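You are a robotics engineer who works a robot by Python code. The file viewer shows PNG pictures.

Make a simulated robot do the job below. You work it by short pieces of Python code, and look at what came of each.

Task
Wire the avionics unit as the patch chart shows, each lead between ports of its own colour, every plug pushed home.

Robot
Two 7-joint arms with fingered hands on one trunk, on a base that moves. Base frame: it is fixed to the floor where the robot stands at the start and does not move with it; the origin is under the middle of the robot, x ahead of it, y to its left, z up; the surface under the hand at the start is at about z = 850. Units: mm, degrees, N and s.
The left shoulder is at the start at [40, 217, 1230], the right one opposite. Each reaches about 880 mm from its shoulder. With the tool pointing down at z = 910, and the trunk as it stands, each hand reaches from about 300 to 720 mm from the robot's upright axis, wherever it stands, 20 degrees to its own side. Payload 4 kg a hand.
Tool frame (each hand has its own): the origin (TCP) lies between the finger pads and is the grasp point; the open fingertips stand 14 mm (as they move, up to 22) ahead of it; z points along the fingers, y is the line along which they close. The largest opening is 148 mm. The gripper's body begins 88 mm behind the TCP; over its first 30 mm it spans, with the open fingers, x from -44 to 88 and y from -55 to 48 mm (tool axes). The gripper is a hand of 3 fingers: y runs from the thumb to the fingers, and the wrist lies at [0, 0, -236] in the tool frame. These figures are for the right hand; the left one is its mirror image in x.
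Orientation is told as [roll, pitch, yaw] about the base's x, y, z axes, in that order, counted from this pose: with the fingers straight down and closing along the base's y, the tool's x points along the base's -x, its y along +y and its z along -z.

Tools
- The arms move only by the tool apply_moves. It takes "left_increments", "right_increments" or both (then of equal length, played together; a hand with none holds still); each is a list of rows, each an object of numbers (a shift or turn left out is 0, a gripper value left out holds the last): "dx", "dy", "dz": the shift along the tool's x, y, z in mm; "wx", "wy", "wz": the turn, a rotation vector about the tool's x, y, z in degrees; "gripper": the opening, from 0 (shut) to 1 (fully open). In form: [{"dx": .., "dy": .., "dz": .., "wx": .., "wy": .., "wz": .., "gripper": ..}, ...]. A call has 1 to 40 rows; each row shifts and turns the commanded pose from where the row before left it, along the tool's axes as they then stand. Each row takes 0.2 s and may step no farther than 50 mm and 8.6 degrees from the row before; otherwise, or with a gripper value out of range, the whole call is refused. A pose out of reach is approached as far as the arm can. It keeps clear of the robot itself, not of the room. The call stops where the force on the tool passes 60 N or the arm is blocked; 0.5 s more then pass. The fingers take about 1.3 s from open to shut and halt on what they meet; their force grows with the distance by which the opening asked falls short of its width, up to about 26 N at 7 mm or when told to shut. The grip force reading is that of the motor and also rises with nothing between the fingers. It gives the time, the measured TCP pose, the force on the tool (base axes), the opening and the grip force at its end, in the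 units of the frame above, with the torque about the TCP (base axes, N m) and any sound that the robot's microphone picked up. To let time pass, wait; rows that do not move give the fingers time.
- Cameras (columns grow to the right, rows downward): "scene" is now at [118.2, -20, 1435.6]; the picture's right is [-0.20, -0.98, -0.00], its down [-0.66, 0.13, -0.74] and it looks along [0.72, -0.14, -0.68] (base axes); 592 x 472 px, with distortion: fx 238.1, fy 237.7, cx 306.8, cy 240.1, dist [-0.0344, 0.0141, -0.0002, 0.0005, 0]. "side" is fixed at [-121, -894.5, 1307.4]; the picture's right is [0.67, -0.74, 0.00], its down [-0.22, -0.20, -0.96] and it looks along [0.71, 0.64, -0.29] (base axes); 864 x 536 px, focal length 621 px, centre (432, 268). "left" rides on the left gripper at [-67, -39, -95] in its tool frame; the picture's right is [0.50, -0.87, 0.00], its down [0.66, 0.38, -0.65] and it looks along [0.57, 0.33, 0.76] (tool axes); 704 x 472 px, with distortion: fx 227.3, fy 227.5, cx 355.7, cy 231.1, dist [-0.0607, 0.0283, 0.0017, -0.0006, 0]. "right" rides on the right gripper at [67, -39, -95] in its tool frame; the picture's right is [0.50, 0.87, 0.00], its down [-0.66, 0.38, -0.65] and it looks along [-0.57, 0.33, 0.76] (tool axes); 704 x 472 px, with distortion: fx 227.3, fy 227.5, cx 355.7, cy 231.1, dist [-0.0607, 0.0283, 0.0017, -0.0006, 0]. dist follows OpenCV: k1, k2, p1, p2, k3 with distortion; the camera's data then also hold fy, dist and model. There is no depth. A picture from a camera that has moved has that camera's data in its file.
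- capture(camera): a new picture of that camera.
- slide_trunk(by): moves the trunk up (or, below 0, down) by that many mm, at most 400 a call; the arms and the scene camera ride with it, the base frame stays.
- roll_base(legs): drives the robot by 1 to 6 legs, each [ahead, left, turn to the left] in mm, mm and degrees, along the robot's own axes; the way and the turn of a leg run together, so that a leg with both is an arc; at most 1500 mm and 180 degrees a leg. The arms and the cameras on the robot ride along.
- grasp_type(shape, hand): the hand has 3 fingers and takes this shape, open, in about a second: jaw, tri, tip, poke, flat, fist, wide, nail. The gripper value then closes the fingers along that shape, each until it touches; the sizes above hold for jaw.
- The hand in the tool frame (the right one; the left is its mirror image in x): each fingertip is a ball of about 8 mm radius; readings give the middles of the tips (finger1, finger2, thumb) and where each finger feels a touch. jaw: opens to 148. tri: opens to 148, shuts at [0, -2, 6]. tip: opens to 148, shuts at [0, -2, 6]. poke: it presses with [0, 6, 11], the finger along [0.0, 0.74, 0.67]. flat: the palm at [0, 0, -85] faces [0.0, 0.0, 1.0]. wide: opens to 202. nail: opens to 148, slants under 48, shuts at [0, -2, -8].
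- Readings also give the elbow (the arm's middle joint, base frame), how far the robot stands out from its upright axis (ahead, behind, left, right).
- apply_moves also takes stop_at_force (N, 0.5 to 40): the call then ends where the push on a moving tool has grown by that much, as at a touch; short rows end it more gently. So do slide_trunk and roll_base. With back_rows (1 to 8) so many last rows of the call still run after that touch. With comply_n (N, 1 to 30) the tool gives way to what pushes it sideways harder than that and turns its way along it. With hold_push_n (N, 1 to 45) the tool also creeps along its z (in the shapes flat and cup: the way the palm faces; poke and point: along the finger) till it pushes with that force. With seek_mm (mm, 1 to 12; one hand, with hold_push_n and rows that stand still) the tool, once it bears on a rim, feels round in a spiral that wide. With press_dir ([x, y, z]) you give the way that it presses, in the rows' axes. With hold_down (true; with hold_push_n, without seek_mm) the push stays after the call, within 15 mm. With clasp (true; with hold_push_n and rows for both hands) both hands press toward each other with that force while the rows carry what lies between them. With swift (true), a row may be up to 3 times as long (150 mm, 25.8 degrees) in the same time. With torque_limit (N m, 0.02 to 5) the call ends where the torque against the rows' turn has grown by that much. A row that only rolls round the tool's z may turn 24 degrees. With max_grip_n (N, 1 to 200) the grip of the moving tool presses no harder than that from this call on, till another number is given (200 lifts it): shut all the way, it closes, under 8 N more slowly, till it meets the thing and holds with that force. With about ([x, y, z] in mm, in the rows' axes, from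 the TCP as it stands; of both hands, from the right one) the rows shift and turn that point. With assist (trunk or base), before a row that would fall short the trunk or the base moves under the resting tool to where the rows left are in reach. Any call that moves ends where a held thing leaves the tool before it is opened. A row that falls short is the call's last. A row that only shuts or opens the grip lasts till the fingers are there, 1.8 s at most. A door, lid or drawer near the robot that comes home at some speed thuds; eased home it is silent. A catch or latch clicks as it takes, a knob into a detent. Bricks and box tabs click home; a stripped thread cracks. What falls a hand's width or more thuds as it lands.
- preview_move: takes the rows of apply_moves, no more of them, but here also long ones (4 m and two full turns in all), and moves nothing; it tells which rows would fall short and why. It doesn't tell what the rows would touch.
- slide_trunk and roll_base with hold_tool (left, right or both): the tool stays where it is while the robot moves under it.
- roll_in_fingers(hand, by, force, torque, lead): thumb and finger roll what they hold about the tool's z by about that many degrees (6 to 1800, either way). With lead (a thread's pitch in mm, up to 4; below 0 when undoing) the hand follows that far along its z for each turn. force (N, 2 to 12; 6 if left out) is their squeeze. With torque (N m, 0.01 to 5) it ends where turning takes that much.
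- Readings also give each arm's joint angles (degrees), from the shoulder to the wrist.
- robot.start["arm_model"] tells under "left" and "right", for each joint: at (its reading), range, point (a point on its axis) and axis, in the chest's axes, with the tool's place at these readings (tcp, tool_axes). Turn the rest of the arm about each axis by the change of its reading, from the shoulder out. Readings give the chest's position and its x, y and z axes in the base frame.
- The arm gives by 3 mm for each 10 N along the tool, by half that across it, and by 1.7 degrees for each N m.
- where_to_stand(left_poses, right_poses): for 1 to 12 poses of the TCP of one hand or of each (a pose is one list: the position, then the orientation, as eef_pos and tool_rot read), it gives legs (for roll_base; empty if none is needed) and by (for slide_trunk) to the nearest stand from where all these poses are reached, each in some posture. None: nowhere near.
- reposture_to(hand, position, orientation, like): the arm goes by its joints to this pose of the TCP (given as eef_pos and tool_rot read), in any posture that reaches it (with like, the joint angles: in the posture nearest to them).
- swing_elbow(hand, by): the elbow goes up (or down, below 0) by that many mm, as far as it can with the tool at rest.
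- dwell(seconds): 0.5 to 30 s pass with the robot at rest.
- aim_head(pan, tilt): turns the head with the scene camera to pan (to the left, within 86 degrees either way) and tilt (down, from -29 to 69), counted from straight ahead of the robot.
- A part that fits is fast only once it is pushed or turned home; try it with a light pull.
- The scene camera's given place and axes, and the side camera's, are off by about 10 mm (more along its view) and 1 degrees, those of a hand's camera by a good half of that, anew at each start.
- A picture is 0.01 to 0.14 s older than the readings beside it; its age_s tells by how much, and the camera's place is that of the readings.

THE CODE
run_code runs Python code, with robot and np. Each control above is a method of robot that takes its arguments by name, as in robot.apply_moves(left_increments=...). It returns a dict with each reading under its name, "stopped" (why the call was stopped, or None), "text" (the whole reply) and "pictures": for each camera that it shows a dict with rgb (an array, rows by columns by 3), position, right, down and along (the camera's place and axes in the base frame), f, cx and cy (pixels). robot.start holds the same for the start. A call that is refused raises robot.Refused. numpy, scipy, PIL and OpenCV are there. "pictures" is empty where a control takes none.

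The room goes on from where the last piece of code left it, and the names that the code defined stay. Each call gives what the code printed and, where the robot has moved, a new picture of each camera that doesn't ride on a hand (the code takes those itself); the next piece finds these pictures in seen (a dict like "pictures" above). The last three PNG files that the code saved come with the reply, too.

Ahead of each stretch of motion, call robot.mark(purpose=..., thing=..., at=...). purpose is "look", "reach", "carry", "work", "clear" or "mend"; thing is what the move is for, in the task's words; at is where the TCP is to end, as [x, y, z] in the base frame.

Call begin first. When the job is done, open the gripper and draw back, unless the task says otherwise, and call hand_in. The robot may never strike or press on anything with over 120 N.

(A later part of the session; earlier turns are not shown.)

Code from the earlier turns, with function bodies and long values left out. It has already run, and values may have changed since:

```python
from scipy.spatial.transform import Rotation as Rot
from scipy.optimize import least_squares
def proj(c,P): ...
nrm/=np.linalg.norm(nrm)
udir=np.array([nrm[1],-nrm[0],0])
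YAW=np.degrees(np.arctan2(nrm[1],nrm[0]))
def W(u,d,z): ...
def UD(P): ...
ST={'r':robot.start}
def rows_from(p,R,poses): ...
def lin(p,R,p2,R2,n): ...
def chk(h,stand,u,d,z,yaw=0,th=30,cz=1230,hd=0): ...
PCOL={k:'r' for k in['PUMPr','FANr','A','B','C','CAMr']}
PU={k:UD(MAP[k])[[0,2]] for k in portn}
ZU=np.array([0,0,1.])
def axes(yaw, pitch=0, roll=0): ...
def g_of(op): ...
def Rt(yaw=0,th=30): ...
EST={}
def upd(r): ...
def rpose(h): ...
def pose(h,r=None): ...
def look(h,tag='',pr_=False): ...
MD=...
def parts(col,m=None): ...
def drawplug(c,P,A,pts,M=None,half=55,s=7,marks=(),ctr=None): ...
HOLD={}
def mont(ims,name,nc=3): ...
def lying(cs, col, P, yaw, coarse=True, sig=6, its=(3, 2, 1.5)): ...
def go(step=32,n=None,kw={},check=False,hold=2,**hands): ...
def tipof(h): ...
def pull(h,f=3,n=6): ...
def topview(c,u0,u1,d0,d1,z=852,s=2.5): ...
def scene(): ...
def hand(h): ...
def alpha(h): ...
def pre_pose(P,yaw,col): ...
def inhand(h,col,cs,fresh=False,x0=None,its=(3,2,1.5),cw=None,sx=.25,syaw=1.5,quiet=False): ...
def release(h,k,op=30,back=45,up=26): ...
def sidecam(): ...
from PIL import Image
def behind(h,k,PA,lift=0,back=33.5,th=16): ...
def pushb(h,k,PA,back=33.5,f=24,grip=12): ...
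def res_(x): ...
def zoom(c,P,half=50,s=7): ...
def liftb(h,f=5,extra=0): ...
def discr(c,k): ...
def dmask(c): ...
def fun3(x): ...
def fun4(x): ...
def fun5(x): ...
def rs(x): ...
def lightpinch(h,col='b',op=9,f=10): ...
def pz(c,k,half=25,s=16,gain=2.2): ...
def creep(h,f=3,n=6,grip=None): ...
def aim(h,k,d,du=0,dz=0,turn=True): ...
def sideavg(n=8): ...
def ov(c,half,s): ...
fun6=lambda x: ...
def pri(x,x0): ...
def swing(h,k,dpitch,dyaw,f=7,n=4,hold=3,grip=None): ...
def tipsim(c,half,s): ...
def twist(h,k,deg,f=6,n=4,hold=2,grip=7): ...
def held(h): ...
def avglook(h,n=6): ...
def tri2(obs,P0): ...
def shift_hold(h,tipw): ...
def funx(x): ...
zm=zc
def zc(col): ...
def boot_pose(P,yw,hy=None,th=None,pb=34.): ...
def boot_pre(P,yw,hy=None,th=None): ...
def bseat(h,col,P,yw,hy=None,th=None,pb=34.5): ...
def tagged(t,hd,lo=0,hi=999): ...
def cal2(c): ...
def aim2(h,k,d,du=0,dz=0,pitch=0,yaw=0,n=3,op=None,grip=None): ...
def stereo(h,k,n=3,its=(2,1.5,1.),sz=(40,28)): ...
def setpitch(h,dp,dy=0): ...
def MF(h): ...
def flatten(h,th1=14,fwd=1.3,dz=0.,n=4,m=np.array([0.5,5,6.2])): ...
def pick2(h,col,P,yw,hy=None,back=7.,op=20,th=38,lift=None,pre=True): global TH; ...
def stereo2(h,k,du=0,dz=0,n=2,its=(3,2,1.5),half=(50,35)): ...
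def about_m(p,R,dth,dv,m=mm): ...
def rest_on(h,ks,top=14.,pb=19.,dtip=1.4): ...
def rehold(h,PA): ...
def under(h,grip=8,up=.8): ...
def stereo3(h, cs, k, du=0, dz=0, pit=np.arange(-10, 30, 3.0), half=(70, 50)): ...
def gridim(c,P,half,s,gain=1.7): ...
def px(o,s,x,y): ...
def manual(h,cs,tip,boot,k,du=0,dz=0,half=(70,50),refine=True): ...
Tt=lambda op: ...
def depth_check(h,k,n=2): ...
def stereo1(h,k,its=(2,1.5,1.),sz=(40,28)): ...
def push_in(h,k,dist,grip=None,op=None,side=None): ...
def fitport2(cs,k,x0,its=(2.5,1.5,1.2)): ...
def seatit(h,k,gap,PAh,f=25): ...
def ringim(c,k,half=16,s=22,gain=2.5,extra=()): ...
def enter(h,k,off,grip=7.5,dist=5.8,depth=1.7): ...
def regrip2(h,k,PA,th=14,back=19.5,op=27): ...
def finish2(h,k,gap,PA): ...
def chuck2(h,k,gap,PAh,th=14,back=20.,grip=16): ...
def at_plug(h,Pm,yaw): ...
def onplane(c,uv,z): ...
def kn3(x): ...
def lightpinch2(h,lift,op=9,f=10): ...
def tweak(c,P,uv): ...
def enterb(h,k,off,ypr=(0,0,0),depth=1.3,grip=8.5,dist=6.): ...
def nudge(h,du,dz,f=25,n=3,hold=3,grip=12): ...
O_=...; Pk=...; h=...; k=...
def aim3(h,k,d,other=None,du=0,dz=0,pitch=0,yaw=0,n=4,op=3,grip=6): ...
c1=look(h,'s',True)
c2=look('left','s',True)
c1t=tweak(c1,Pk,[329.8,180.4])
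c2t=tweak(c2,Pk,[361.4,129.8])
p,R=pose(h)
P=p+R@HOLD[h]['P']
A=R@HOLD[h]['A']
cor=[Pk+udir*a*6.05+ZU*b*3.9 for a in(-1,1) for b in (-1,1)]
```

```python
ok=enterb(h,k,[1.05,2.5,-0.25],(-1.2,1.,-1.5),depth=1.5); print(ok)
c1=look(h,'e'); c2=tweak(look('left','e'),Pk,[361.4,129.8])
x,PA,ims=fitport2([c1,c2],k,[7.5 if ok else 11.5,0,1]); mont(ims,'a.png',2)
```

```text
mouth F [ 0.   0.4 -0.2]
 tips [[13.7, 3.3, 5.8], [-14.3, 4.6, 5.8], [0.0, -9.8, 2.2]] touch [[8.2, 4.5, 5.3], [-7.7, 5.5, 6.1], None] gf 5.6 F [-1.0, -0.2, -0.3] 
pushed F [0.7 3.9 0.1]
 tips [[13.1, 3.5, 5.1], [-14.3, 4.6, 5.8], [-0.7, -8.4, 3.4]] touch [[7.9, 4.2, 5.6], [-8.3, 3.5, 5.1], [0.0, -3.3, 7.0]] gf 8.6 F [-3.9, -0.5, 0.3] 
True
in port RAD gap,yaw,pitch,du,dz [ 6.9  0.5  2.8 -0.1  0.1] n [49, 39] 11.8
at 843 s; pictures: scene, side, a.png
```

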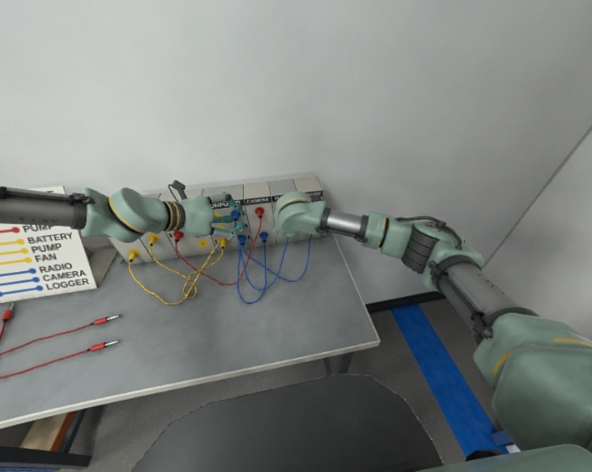

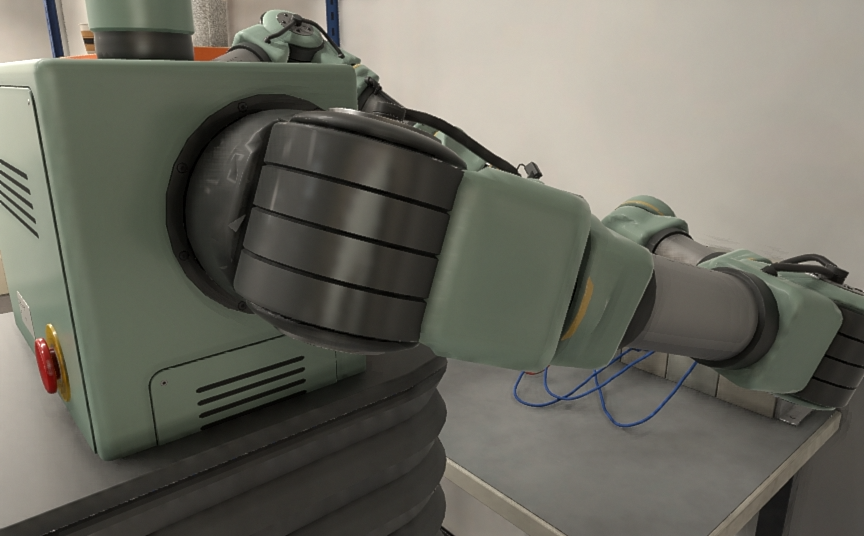

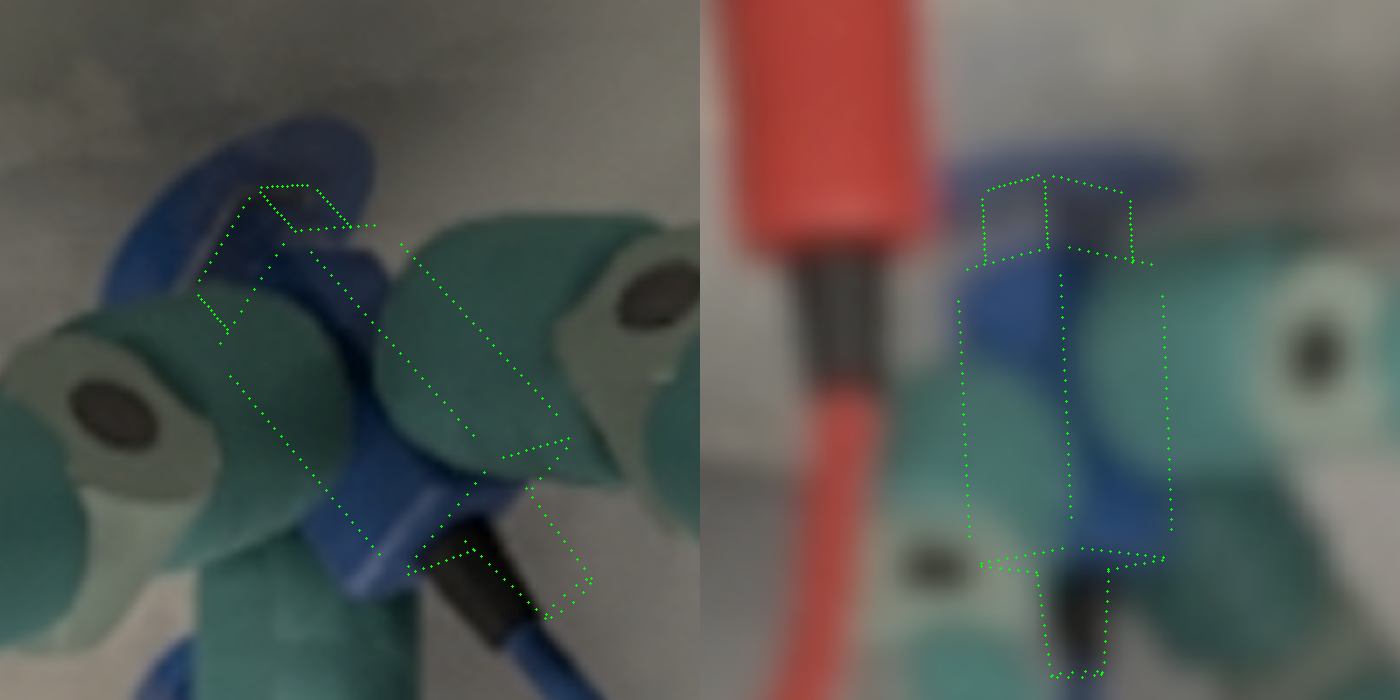

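```python
c1=look(h,'e',True); print({k_:v['uv'] for k_,v in c1['ports'].items()},proj(c1,Pk))
print(UD(rpose(h)[0]),UD(pose(h)[0]),UD(tipof(h))-O_)
mont([gridim(c1,Pk-nrm*10,50,7,2.5)],'a.png',2)
```

```text
right ports [] vis-read [ 0.2 -0.6 -0.5] maxres None
{} [[341.3 184.7]]
[487.9  29.2 960.6] [488.1  28.6 960.1] [-1.8 -6.3  0.9]
origin 300 145 scale 7
at 843 s; pictures: a.png
```

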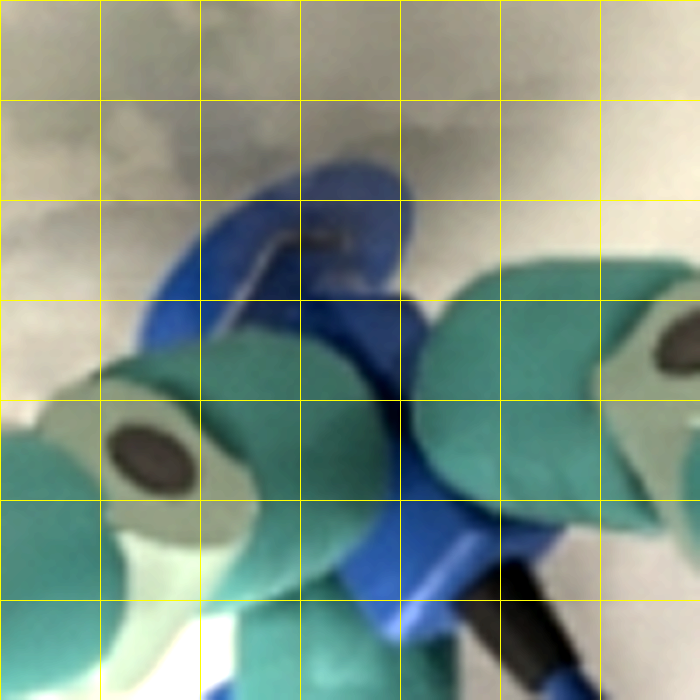

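```python
x,PA2,im=behind(h,k,(Pk-nrm*7.0+ZU*.5,axes(0,1)),lift=0,back=36); hand(h)
c1=look(h,'e',True); c2=tweak(look('left','e'),Pk,[361.4,129.8])
x,PA2,ims=fitport2([c1,c2],k,[7.2,0,2]); mont(ims,'a.png',2)
```

```text
behind [] [ 0.  -0.5 -0.1] None
in port RAD gap,yaw,pitch,du,dz [ 8.3 -0.3 -3.7 -0.5  0.4] n 137
 chuck centre from plug front [-34.   -2.   -5.1]
 tips [[18.7, 9.5, 6.2], [-18.1, 9.9, 6.2], [-0.2, -21.2, 6.0]] touch None gf 0.1 F [0.5, -0.1, -0.1] 
right ports [] vis-read [ 0.  -0.5  0.2] maxres None
in port RAD gap,yaw,pitch,du,dz [ 8.1 -0.3  2.3 -0.3  0. ] n [84, 100] 26.1
at 845 s; pictures: scene, side, a.png
```

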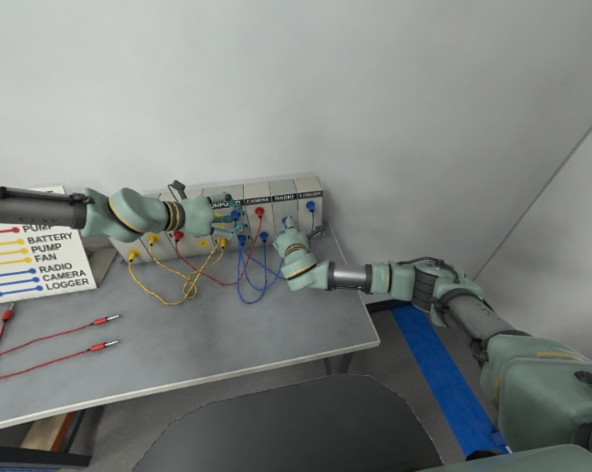

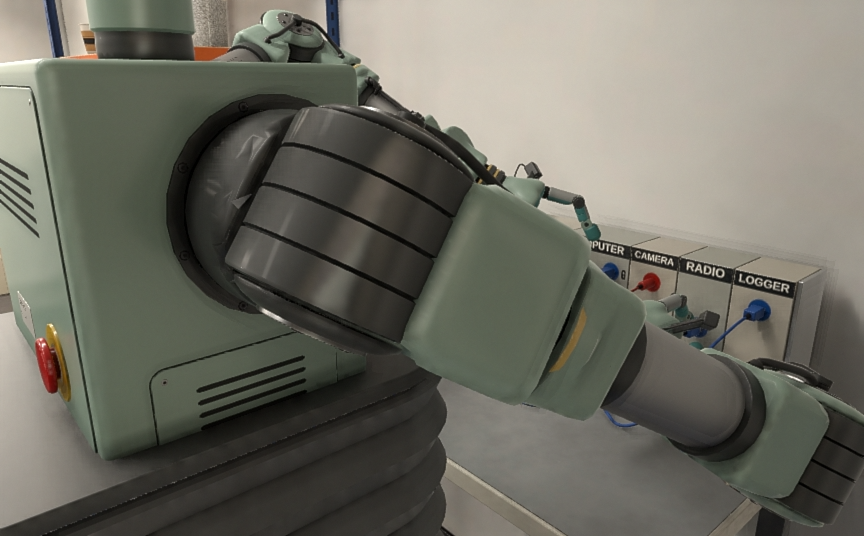

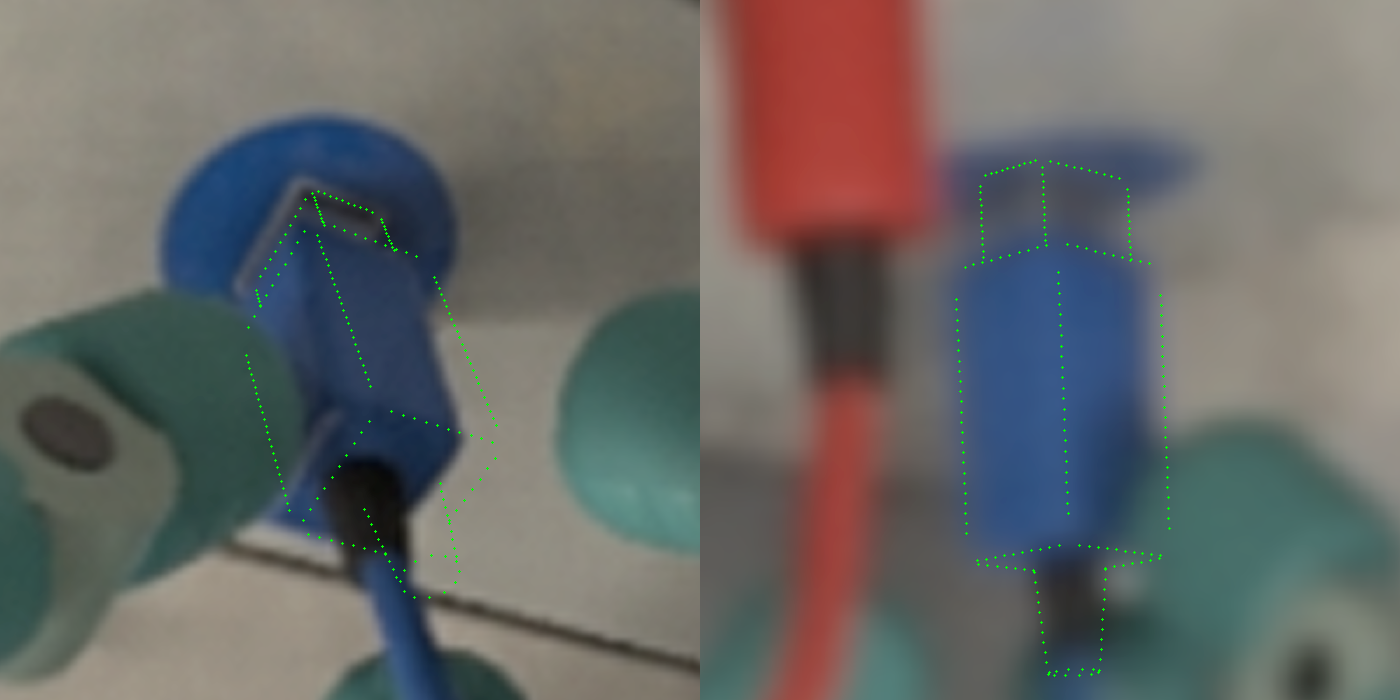

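```python
from scipy.ndimage import map_coordinates
def ringfit(c,k,rad=None):
    col=PCOL[k]; Pk=W(PU[k][0],0,PU[k][1]); im=c['rgb'].astype(float)+8
    ch={'b':(im[...,2]-im[...,0]),'r':(im[...,0]-im[...,1]),'y':(im[...,0]-im[...,2])}[col]/im.sum(2)
    an=np.radians(np.arange(0,360,4)); rs=np.arange(9,21,.2); pts=[]
    for a in an:
        e=udir*np.cos(a)+ZU*np.sin(a); uv=proj(c,Pk+rs[:,None]*e); v=map_coordinates(ch,[uv[:,1],uv[:,0]],order=1); g=-np.gradient(np.convolve(v,np.ones(5)/5,'same'))[4:-4]; i=np.argmax(g)
        g2=map_coordinates(im[...,1]-im[...,0],[uv[:,1],uv[:,0]],order=1)
        if v[:12].mean()-v[-8:].mean()>.08 and abs(v[-8:].mean())<.07 and g2[-8:].mean()<6: pts.append(rs[4:-4][i]*np.array([np.cos(a),np.sin(a)]))
    pts=np.array(pts)
    f=least_squares(lambda x:np.r_[np.linalg.norm(pts-x[:2],axis=1)-x[2],(x[2]-(rad or 15))*(5 if rad else .01)],[0,0,15],loss='cauchy',f_scale=.25); print('ring',k,f.x,len(pts),np.median(np.abs(f.fun)).round(2)); return f.x
def recal(h,c,k,rad=None):
    x=ringfit(c,k,rad); d=-(udir*x[0]+ZU*x[1]); v=W(PU[k][0],0,PU[k][1])-c['position']; v/=np.linalg.norm(v); d=d-v*(d@v)
    c=dict(c); c['position']=c['position']+d; c['tp']=c['tp']+d; EST[h]=(c['tp'],c['tR']); return c
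for kk in ['D','G','CAMr']: ringfit(c2,kk)
c1r=recal('right',c1,k)
x,PA2,ims=fitport2([c1r,c2],k,[7.5,-1,-1]); mont(ims,'a.png',2); p,R=pose(h); print(PA2[1].T@(p+R@[0,.8,6]-PA2[0]))
```

```text
ring D [-0.2 -0.7 14.8] 83 0.1
ring G [-0.  -1.2 14.3] 74 0.14
ring CAMr [ 0.1 -1.3 13.6] 77 0.37
ring RAD [-0.8  0.5 14.6] 60 0.08
in port RAD gap,yaw,pitch,du,dz [ 5.9 -2.9 -0.7 -0.5 -0.2] n [126, 84] 33.6
[-36.3  -4.7  -2.8]
at 845 s; pictures: a.png
```

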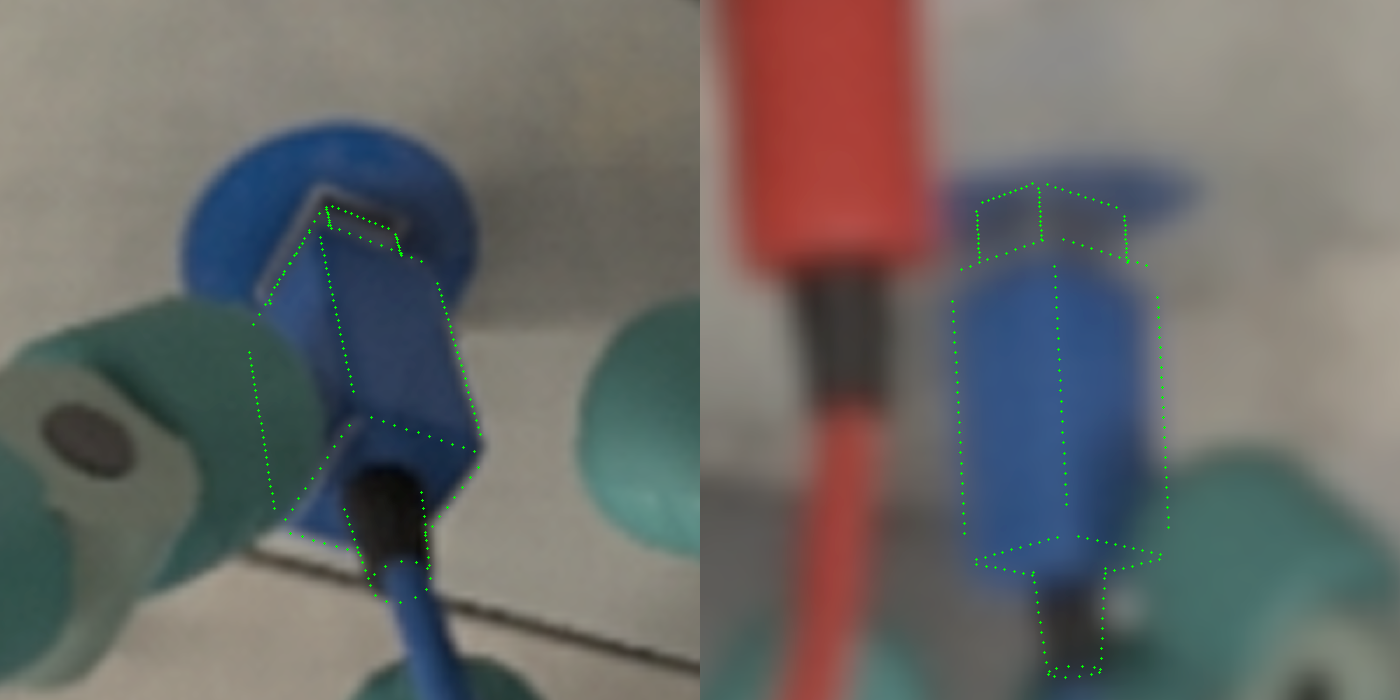

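```python
sn=pushb(h,k,(Pk-nrm*7.6+ZU*2.2-udir*.5,axes(0)),back=34,f=26,grip=11); print(sn)
c1=look(h,'e'); c2=look('left','e')
x,PA2,ims=fitport2([c2],k,[1.5 if sn else 5.5,0,1]); mont(ims+[zm(c1,Pk-nrm*10,50,7)],'a.png',2)
```

```text
tips [[9.4, 5.1, 5.8], [-8.9, 4.3, 4.6], [-0.2, -5.1, 5.1]] touch [[7.5, 3.5, 12.5], [-2.8, 3.4, 6.0], [-0.6, -6.1, 11.4]] gf 8.1 F [-3.1, -0.1, -0.2] 
home t 849.9 F [ 4.3 27.2  3.2] tip d -10.5 ['heard: snap'] gf 4.8
 tips [[9.8, 5.8, 6.0], [-9.6, 4.1, 6.0], [0.0, -4.5, 4.4]] touch [[7.4, 4.7, 13.2], [-5.7, 4.1, 13.3], [0.3, -5.6, 12.6]] gf 4.8 F [-27.5, -1.0, 3.2] snap
True
in port RAD gap,yaw,pitch,du,dz [ 1.   4.9  8.  -0.1 -0.2] n [84] 8.3
origin 299 138 scale 7
at 850 s; pictures: scene, side, a.png
```

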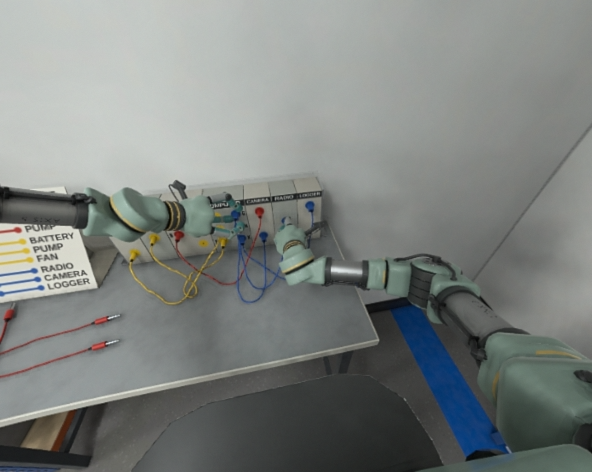

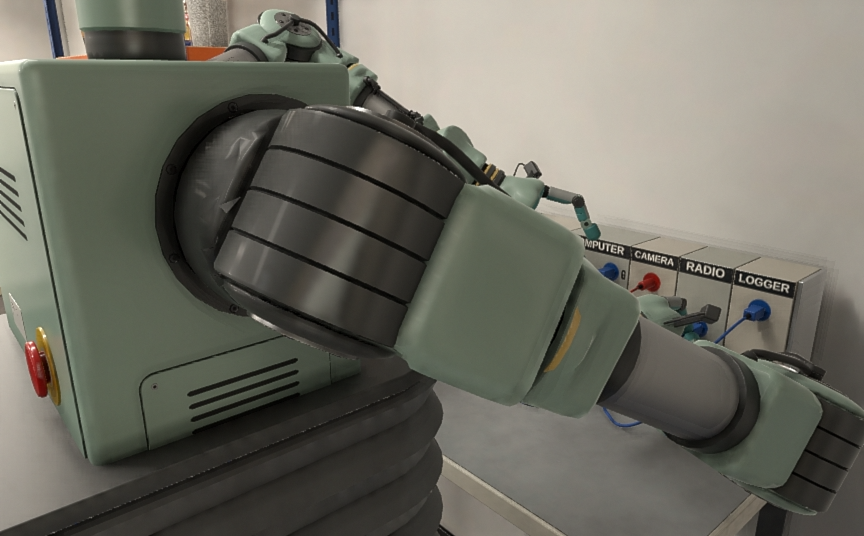

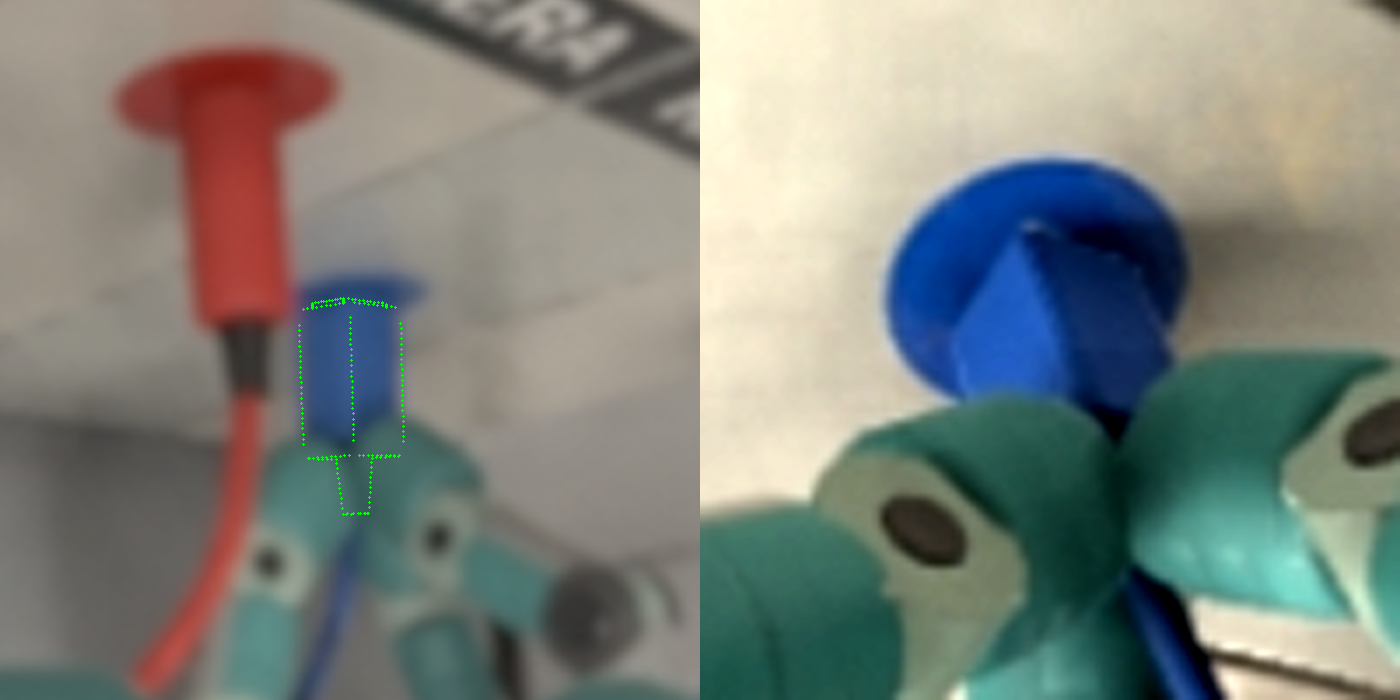

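```python
nudge(h,1.3,1.8,f=29,n=2,hold=3)
ok=pull(h,2.5,9); print(ok)
if ok:
    ims=release(h,k,30,42,24)
    c1=avglook(h,3); c2=avglook('left',3); c1=recal(h,c1,k)
    x,PA2,ims=fitport2([c1,c2],k,[1.,0,0]); mont(ims,'a.png',2); mont([c1['rgb'],c2['rgb']],'b.png',2)
```

```text
nudge F [ 3.2 27.9  2.3] tip d -10.7 []
 tips [[9.8, 5.8, 6.0], [-9.4, 5.7, 6.3], [0.0, -4.5, 4.4]] touch [[7.9, 5.1, 13.4], [-5.9, 4.1, 12.7], [0.9, -4.8, 11.8]] gf 5.5 F [-28.1, 0.2, 2.3] 
pull F [-0.4 -2.6  1.1] went back 7.2 []
True
in port RAD gap,yaw,pitch,du,dz [-0.7 -1.1 -0.3 -0.4  0.4] n 128
ring RAD [ 0.1  1.1 14.4] 74 0.13
in port RAD gap,yaw,pitch,du,dz [ 0.2 -1.   0.8 -0.2  0.1] n [122, 99] 19.9
at 855 s; pictures: scene, side, a.png, b.png
```

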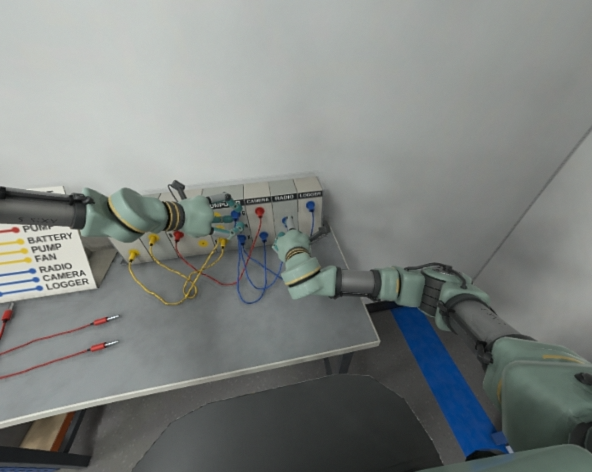

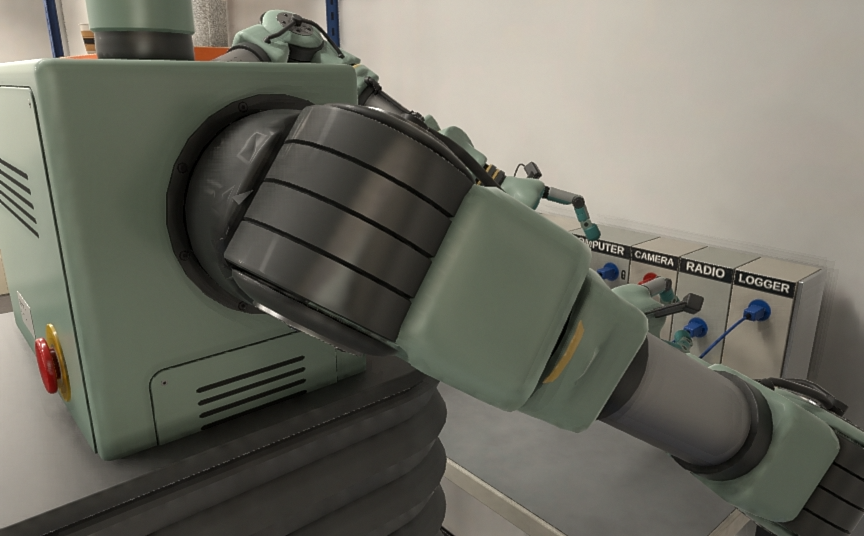

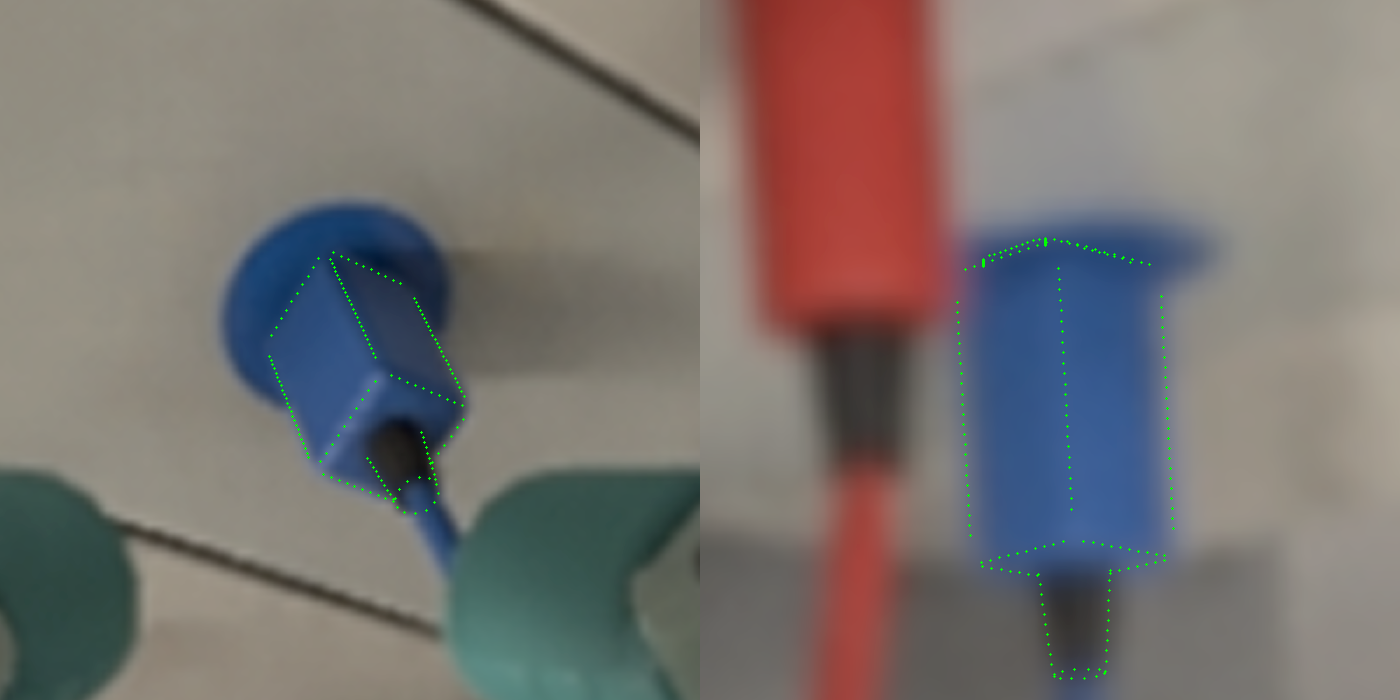

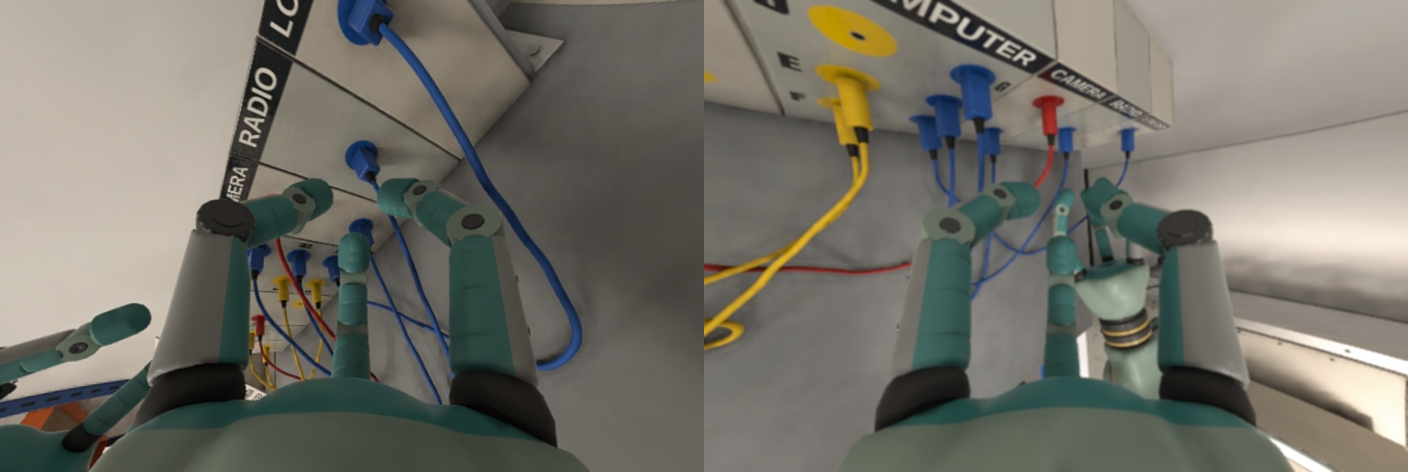

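```python
robot.mark(purpose='look',thing='yellow lead and the shelf beside it',at=list(pose('left')[0]))
r=upd(robot.aim_head(pan=55,tilt=30))
cs=scene(); Image.fromarray(cs['rgb']).resize((1184,944),Image.BICUBIC).save('a.png')
print(cs['position'],UD(cs['position']))
```

```text
[ 157.9 -380.3 1455.3] [ 327.   641.4 1455.3]
at 857 s; pictures: scene, side, a.png
```

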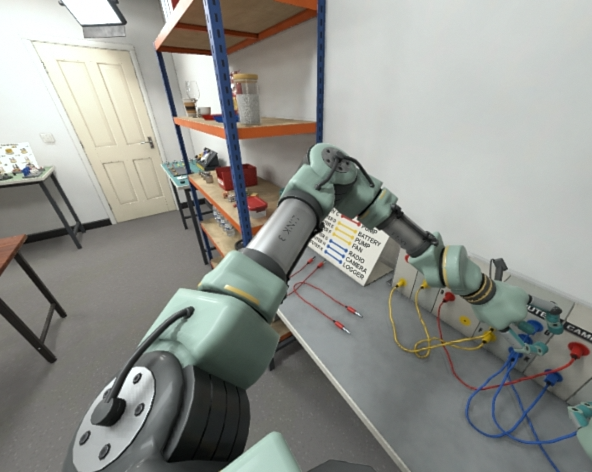

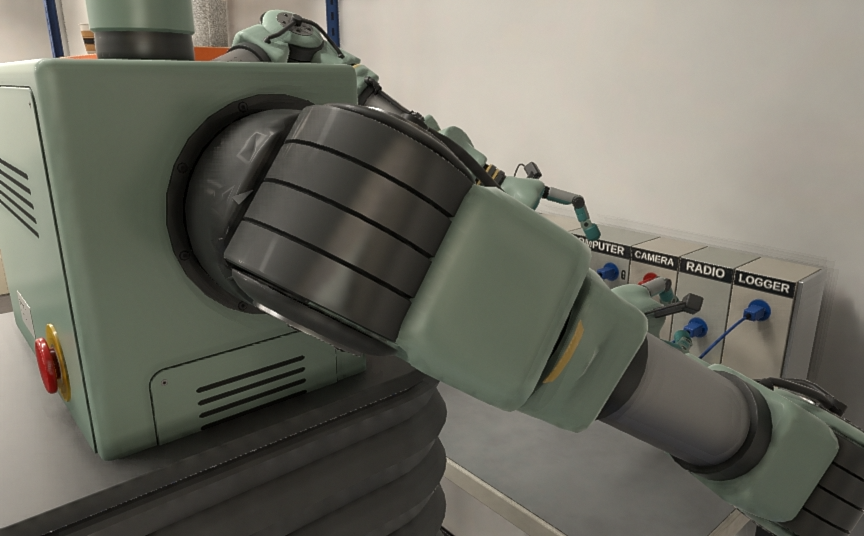

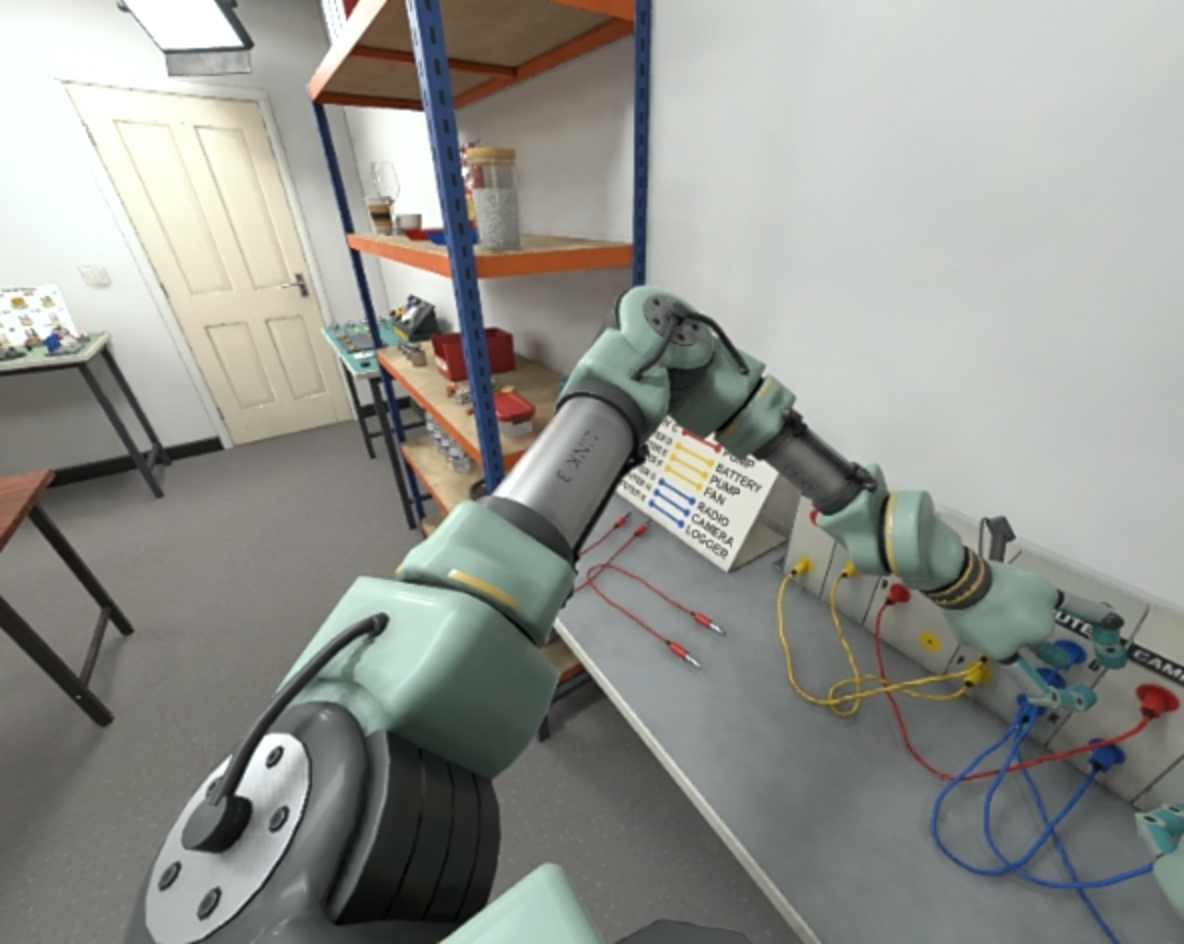

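```python
def onz(c,uv,z,x0=(-800,800)):
    f=least_squares(lambda x:proj(c,W(x[0],x[1],z))[0]-uv,x0); return f.x
print('legs',onz(cs,[53.5,361],0),onz(cs,[65,316],0),'top corner',onz(cs,[26,236],750))
sd=sidecam()
q,e=tri2([(cs,[639/2,245/2]),(sd,[334,52])],W(-600,-100,1330)); print('back upright/beam top',UD(q),e)
for uv in ([466/2,258/2],[447/2,255/2],[478/2,255/2],[350/2,237/2]):
    print(onz(cs,uv,UD(q)[2],(-600,300)))
for st,hd in [((-170,765),28),((-200,760),22),((-150,770),32),((-230,750),18)]:
    print(st,hd)
    for nm,hh,a in [('R',"right",(-470,165,868,12,38)),('Rup','right',(-290,190,960,15,38)),('L','left',(-520,170,868,15,38))]:
        ok,q_,el,sv,mg=chk(hh,st,*a,hd=hd); Rb=Rot.from_euler('z',hd,degrees=True).as_matrix(); e=Rb@el
        print('  ',nm,ok,q_,'elbow udz',np.round([st[0]-e[1],st[1]-e[0],e[2]]),sv,mg)
```

```text
legs [-1384.8  1484.1] [-1841.8  1479.4] top corner [-1709.4  1340.2]
back upright/beam top [-628.9 -109.5 1362.2] [ 0. -0. -0.  0.]
[-628.7  302.9]
[-713.1  311. ]
[-666.4  264.4]
[-1538.2   351.5]
(-170, 765) 28
   R True [ 57.   3. -77.  70.  33. -97. -66.] elbow udz [-153.  364. 1038.] 0.37 26
   Rup True [  60.   33.  -77.  120.   56. -123.  -51.] elbow udz [  28.  302. 1076.] 0.28 24
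   L True [ 62.  17. -84.  78.  33. -61. -96.] elbow udz [-597.  594. 1065.] 0.36 40
(-200, 760) 22
   R True [ 56.   0. -78.  72.  32. -96. -68.] elbow udz [-154.  372. 1034.] 0.38 23
   Rup True [  60.   31.  -77.  120.   54. -119.  -56.] elbow udz [  31.  319. 1073.] 0.29 24
   L True [ 58.  23. -81.  87.  32. -71. -88.] elbow udz [-633.  574. 1053.] 0.4 46
(-150, 770) 32
   R True [ 57.   4. -75.  68.  33. -97. -65.] elbow udz [-154.  362. 1041.] 0.35 27
   Rup True [  60.   35.  -76.  119.   58. -124.  -49.] elbow udz [  26.  292. 1080.] 0.27 25
   L True [  64.   13.  -86.   70.   35.  -54. -101.] elbow udz [-570.  604. 1075.] 0.32 36
(-230, 750) 18
   R True [ 55.   1. -79.  77.  32. -98. -68.] elbow udz [-154.  370. 1026.] 0.4 24
   Rup True [  59.   31.  -78.  122.   53. -117.  -59.] elbow udz [  33.  328. 1070.] 0.28 22
   L True [ 55.  26. -79.  94.  32. -80. -83.] elbow udz [-661.  554. 1041.] 0.4 49
at 857 s; pictures: none, as the robot has not moved
```

```python
b=ST['r']['robot x, y, heading']; bu,bd,_=UD([b[0],b[1],0])
print(chk('left',(bu,bd),bu-205,bd-455,1130,-32,38),chk('right',(bu,bd),bu+130,bd-560,1050,-5,38))
def drive2(pts,**kw):
    x,y,hh=ST['r']['robot x, y, heading']; legs=[]
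    for u,d,hd in pts:
        T=W(u,d,0); th=np.radians(YAW+hd-hh); D=Rot.from_euler('z',-hh,degrees=True).as_matrix()[:2,:2]@(T[:2]-[x,y])
        if abs(th)>1e-3: D=np.linalg.solve(np.array([[np.sin(th),-(1-np.cos(th))],[1-np.cos(th),np.sin(th)]])/th,D)
        legs.append([float(D[0]),float(D[1]),float(np.degrees(th))]); x,y,hh=T[0],T[1],YAW+hd
    r=upd(robot.roll_base(legs=legs,**kw)); b=r['robot x, y, heading']; print('base',UD([b[0],b[1],0]),b[2]-YAW); return r
robot.mark(purpose='reach',thing='yellow lead at the left end of the bench',at=list(W(-465,190,890)))
r=go(step=38,check=True,hold=0,left=dict(wp=[(W(bu-130,170,1100),Rt(-42,35)),(W(bu-205,bd-455,1130),Rt(-32,38))],op=20),right=dict(wp=[(W(505,125,1005),Rt(0,26)),(W(bu+130,bd-560,1050),Rt(-5,38))],op=20))
print(UD(r['left_elbow']),r['left_joint angles'],r['stands out'])
```

```text
(np.True_, array([  85.,   71.,  -72.,  142.,   83.,  -70., -114.]), array([ 182.,  553., 1226.]), np.float64(0.27), 2) (np.True_, array([  83.,   34.,  -89.,  126.,   72., -118.,  -47.]), array([ 354., -392., 1192.]), np.float64(0.28), 18)
[-116.4  564.1 1375.1] [145.4, 60.8, -146.9, 143.1, 56.9, -40.1, -97.2] [591.0, 276.0, 603.0, 436.0]
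at 860 s; pictures: scene, side
```

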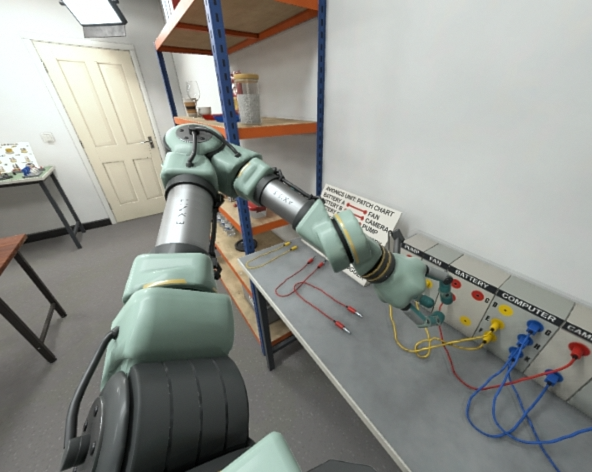

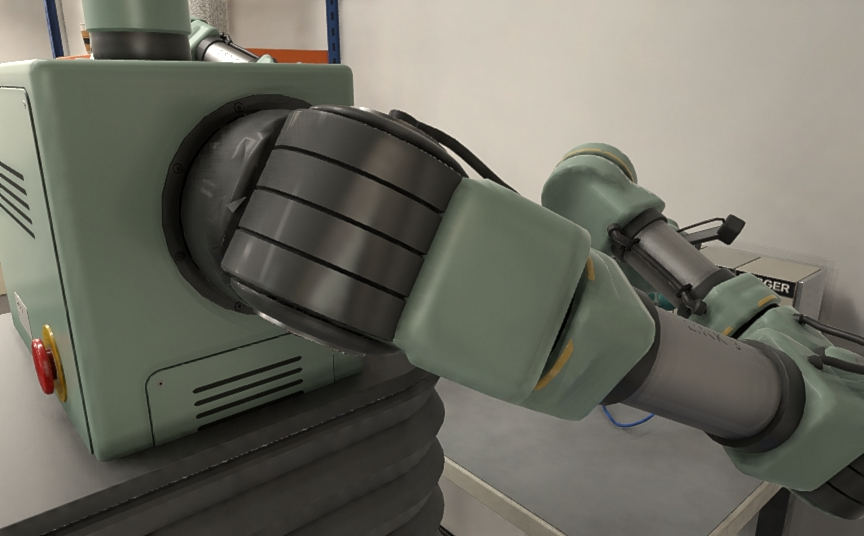

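```python
r=drive2([(70,800,0),(-175,780,26)])
print(UD(r['left_eef_pos']),UD(r['right_eef_pos']),UD(r['left_elbow']))
cs=scene(); Image.fromarray(topview(cs,-700,-100,50,450,s=2.3)).save('a.png')
c=look('right','y1'); Image.fromarray(c['rgb']).save('b.png')
```

```text
base [-183.1  774.2    0. ] 24.68598155402504
[-557.4  442.7 1129.4] [-297.2  205.9 1051.1] [-730.5  844.  1374.8]
at 864 s; pictures: scene, side, a.png, b.png
```

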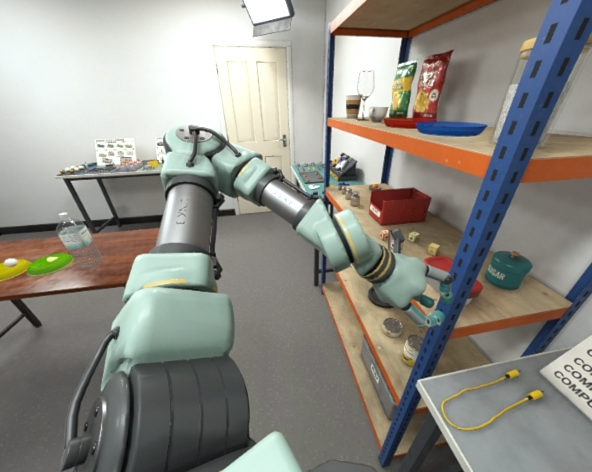

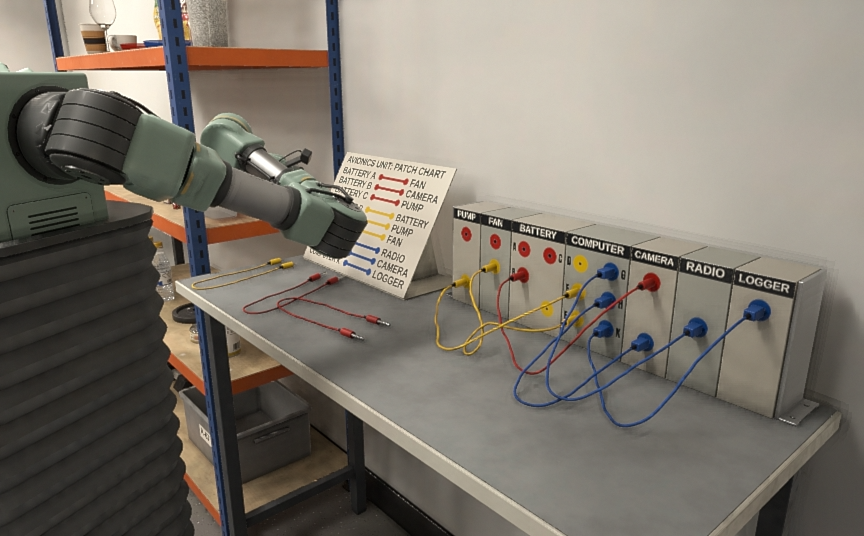

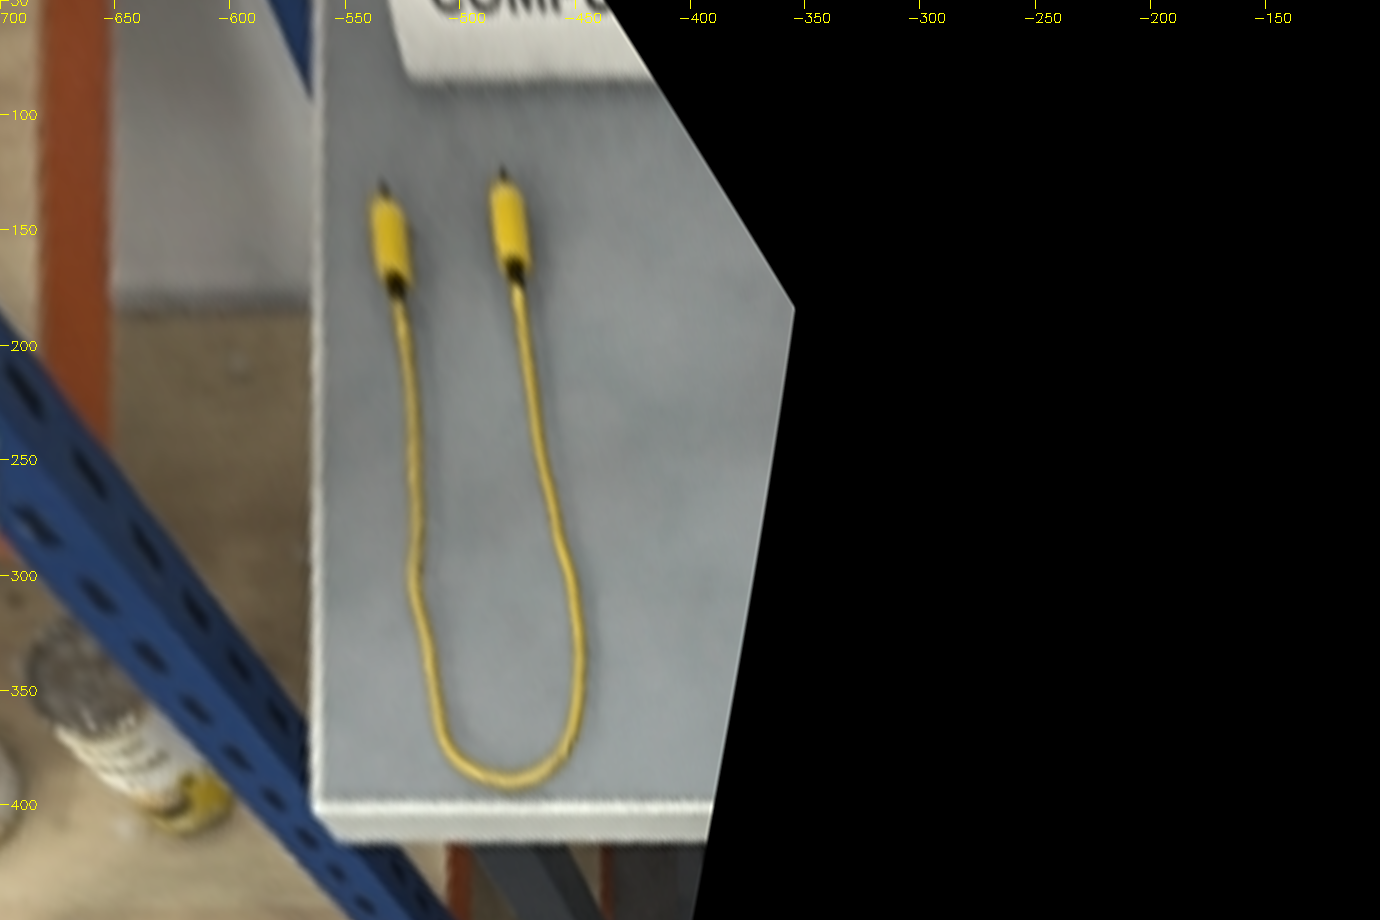

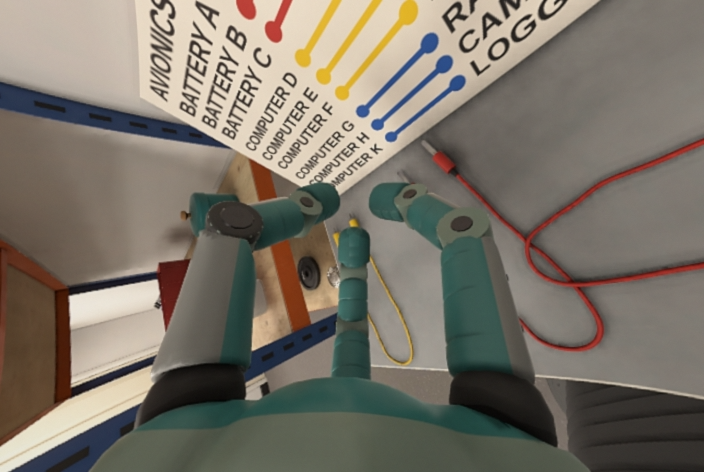

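```python
r=upd(robot.aim_head(pan=-5,tilt=42))
TH=38; Pb=W(-474,152,855.5); Pa=W(-526,158,855.5); yb=8; ya=8
p1,R1=pre_pose(Pb,10,'y'); p1=p1+axes(10)[:,0]*6+ZU*5
robot.mark(purpose='reach',thing='yellow plug for D',at=list(p1))
r=go(step=36,check=True,right=dict(wp=[(W(-410,195,960),Rt(14,38)),(p1,R1)]))
c=avglook('right',2)
Pb,yb,i1=lying([c],'y',Pb,yb); Pa,ya,i2=lying([c],'y',Pa,ya)
mont(i1+i2+[c['rgb']],'a.png')
```

```text
lying y [-476.5  155.7  855.5] 6.9 n [108]
lying y [-528.   161.8  855.5] 7.5 n [68]
at 869 s; pictures: scene, side, a.png
```

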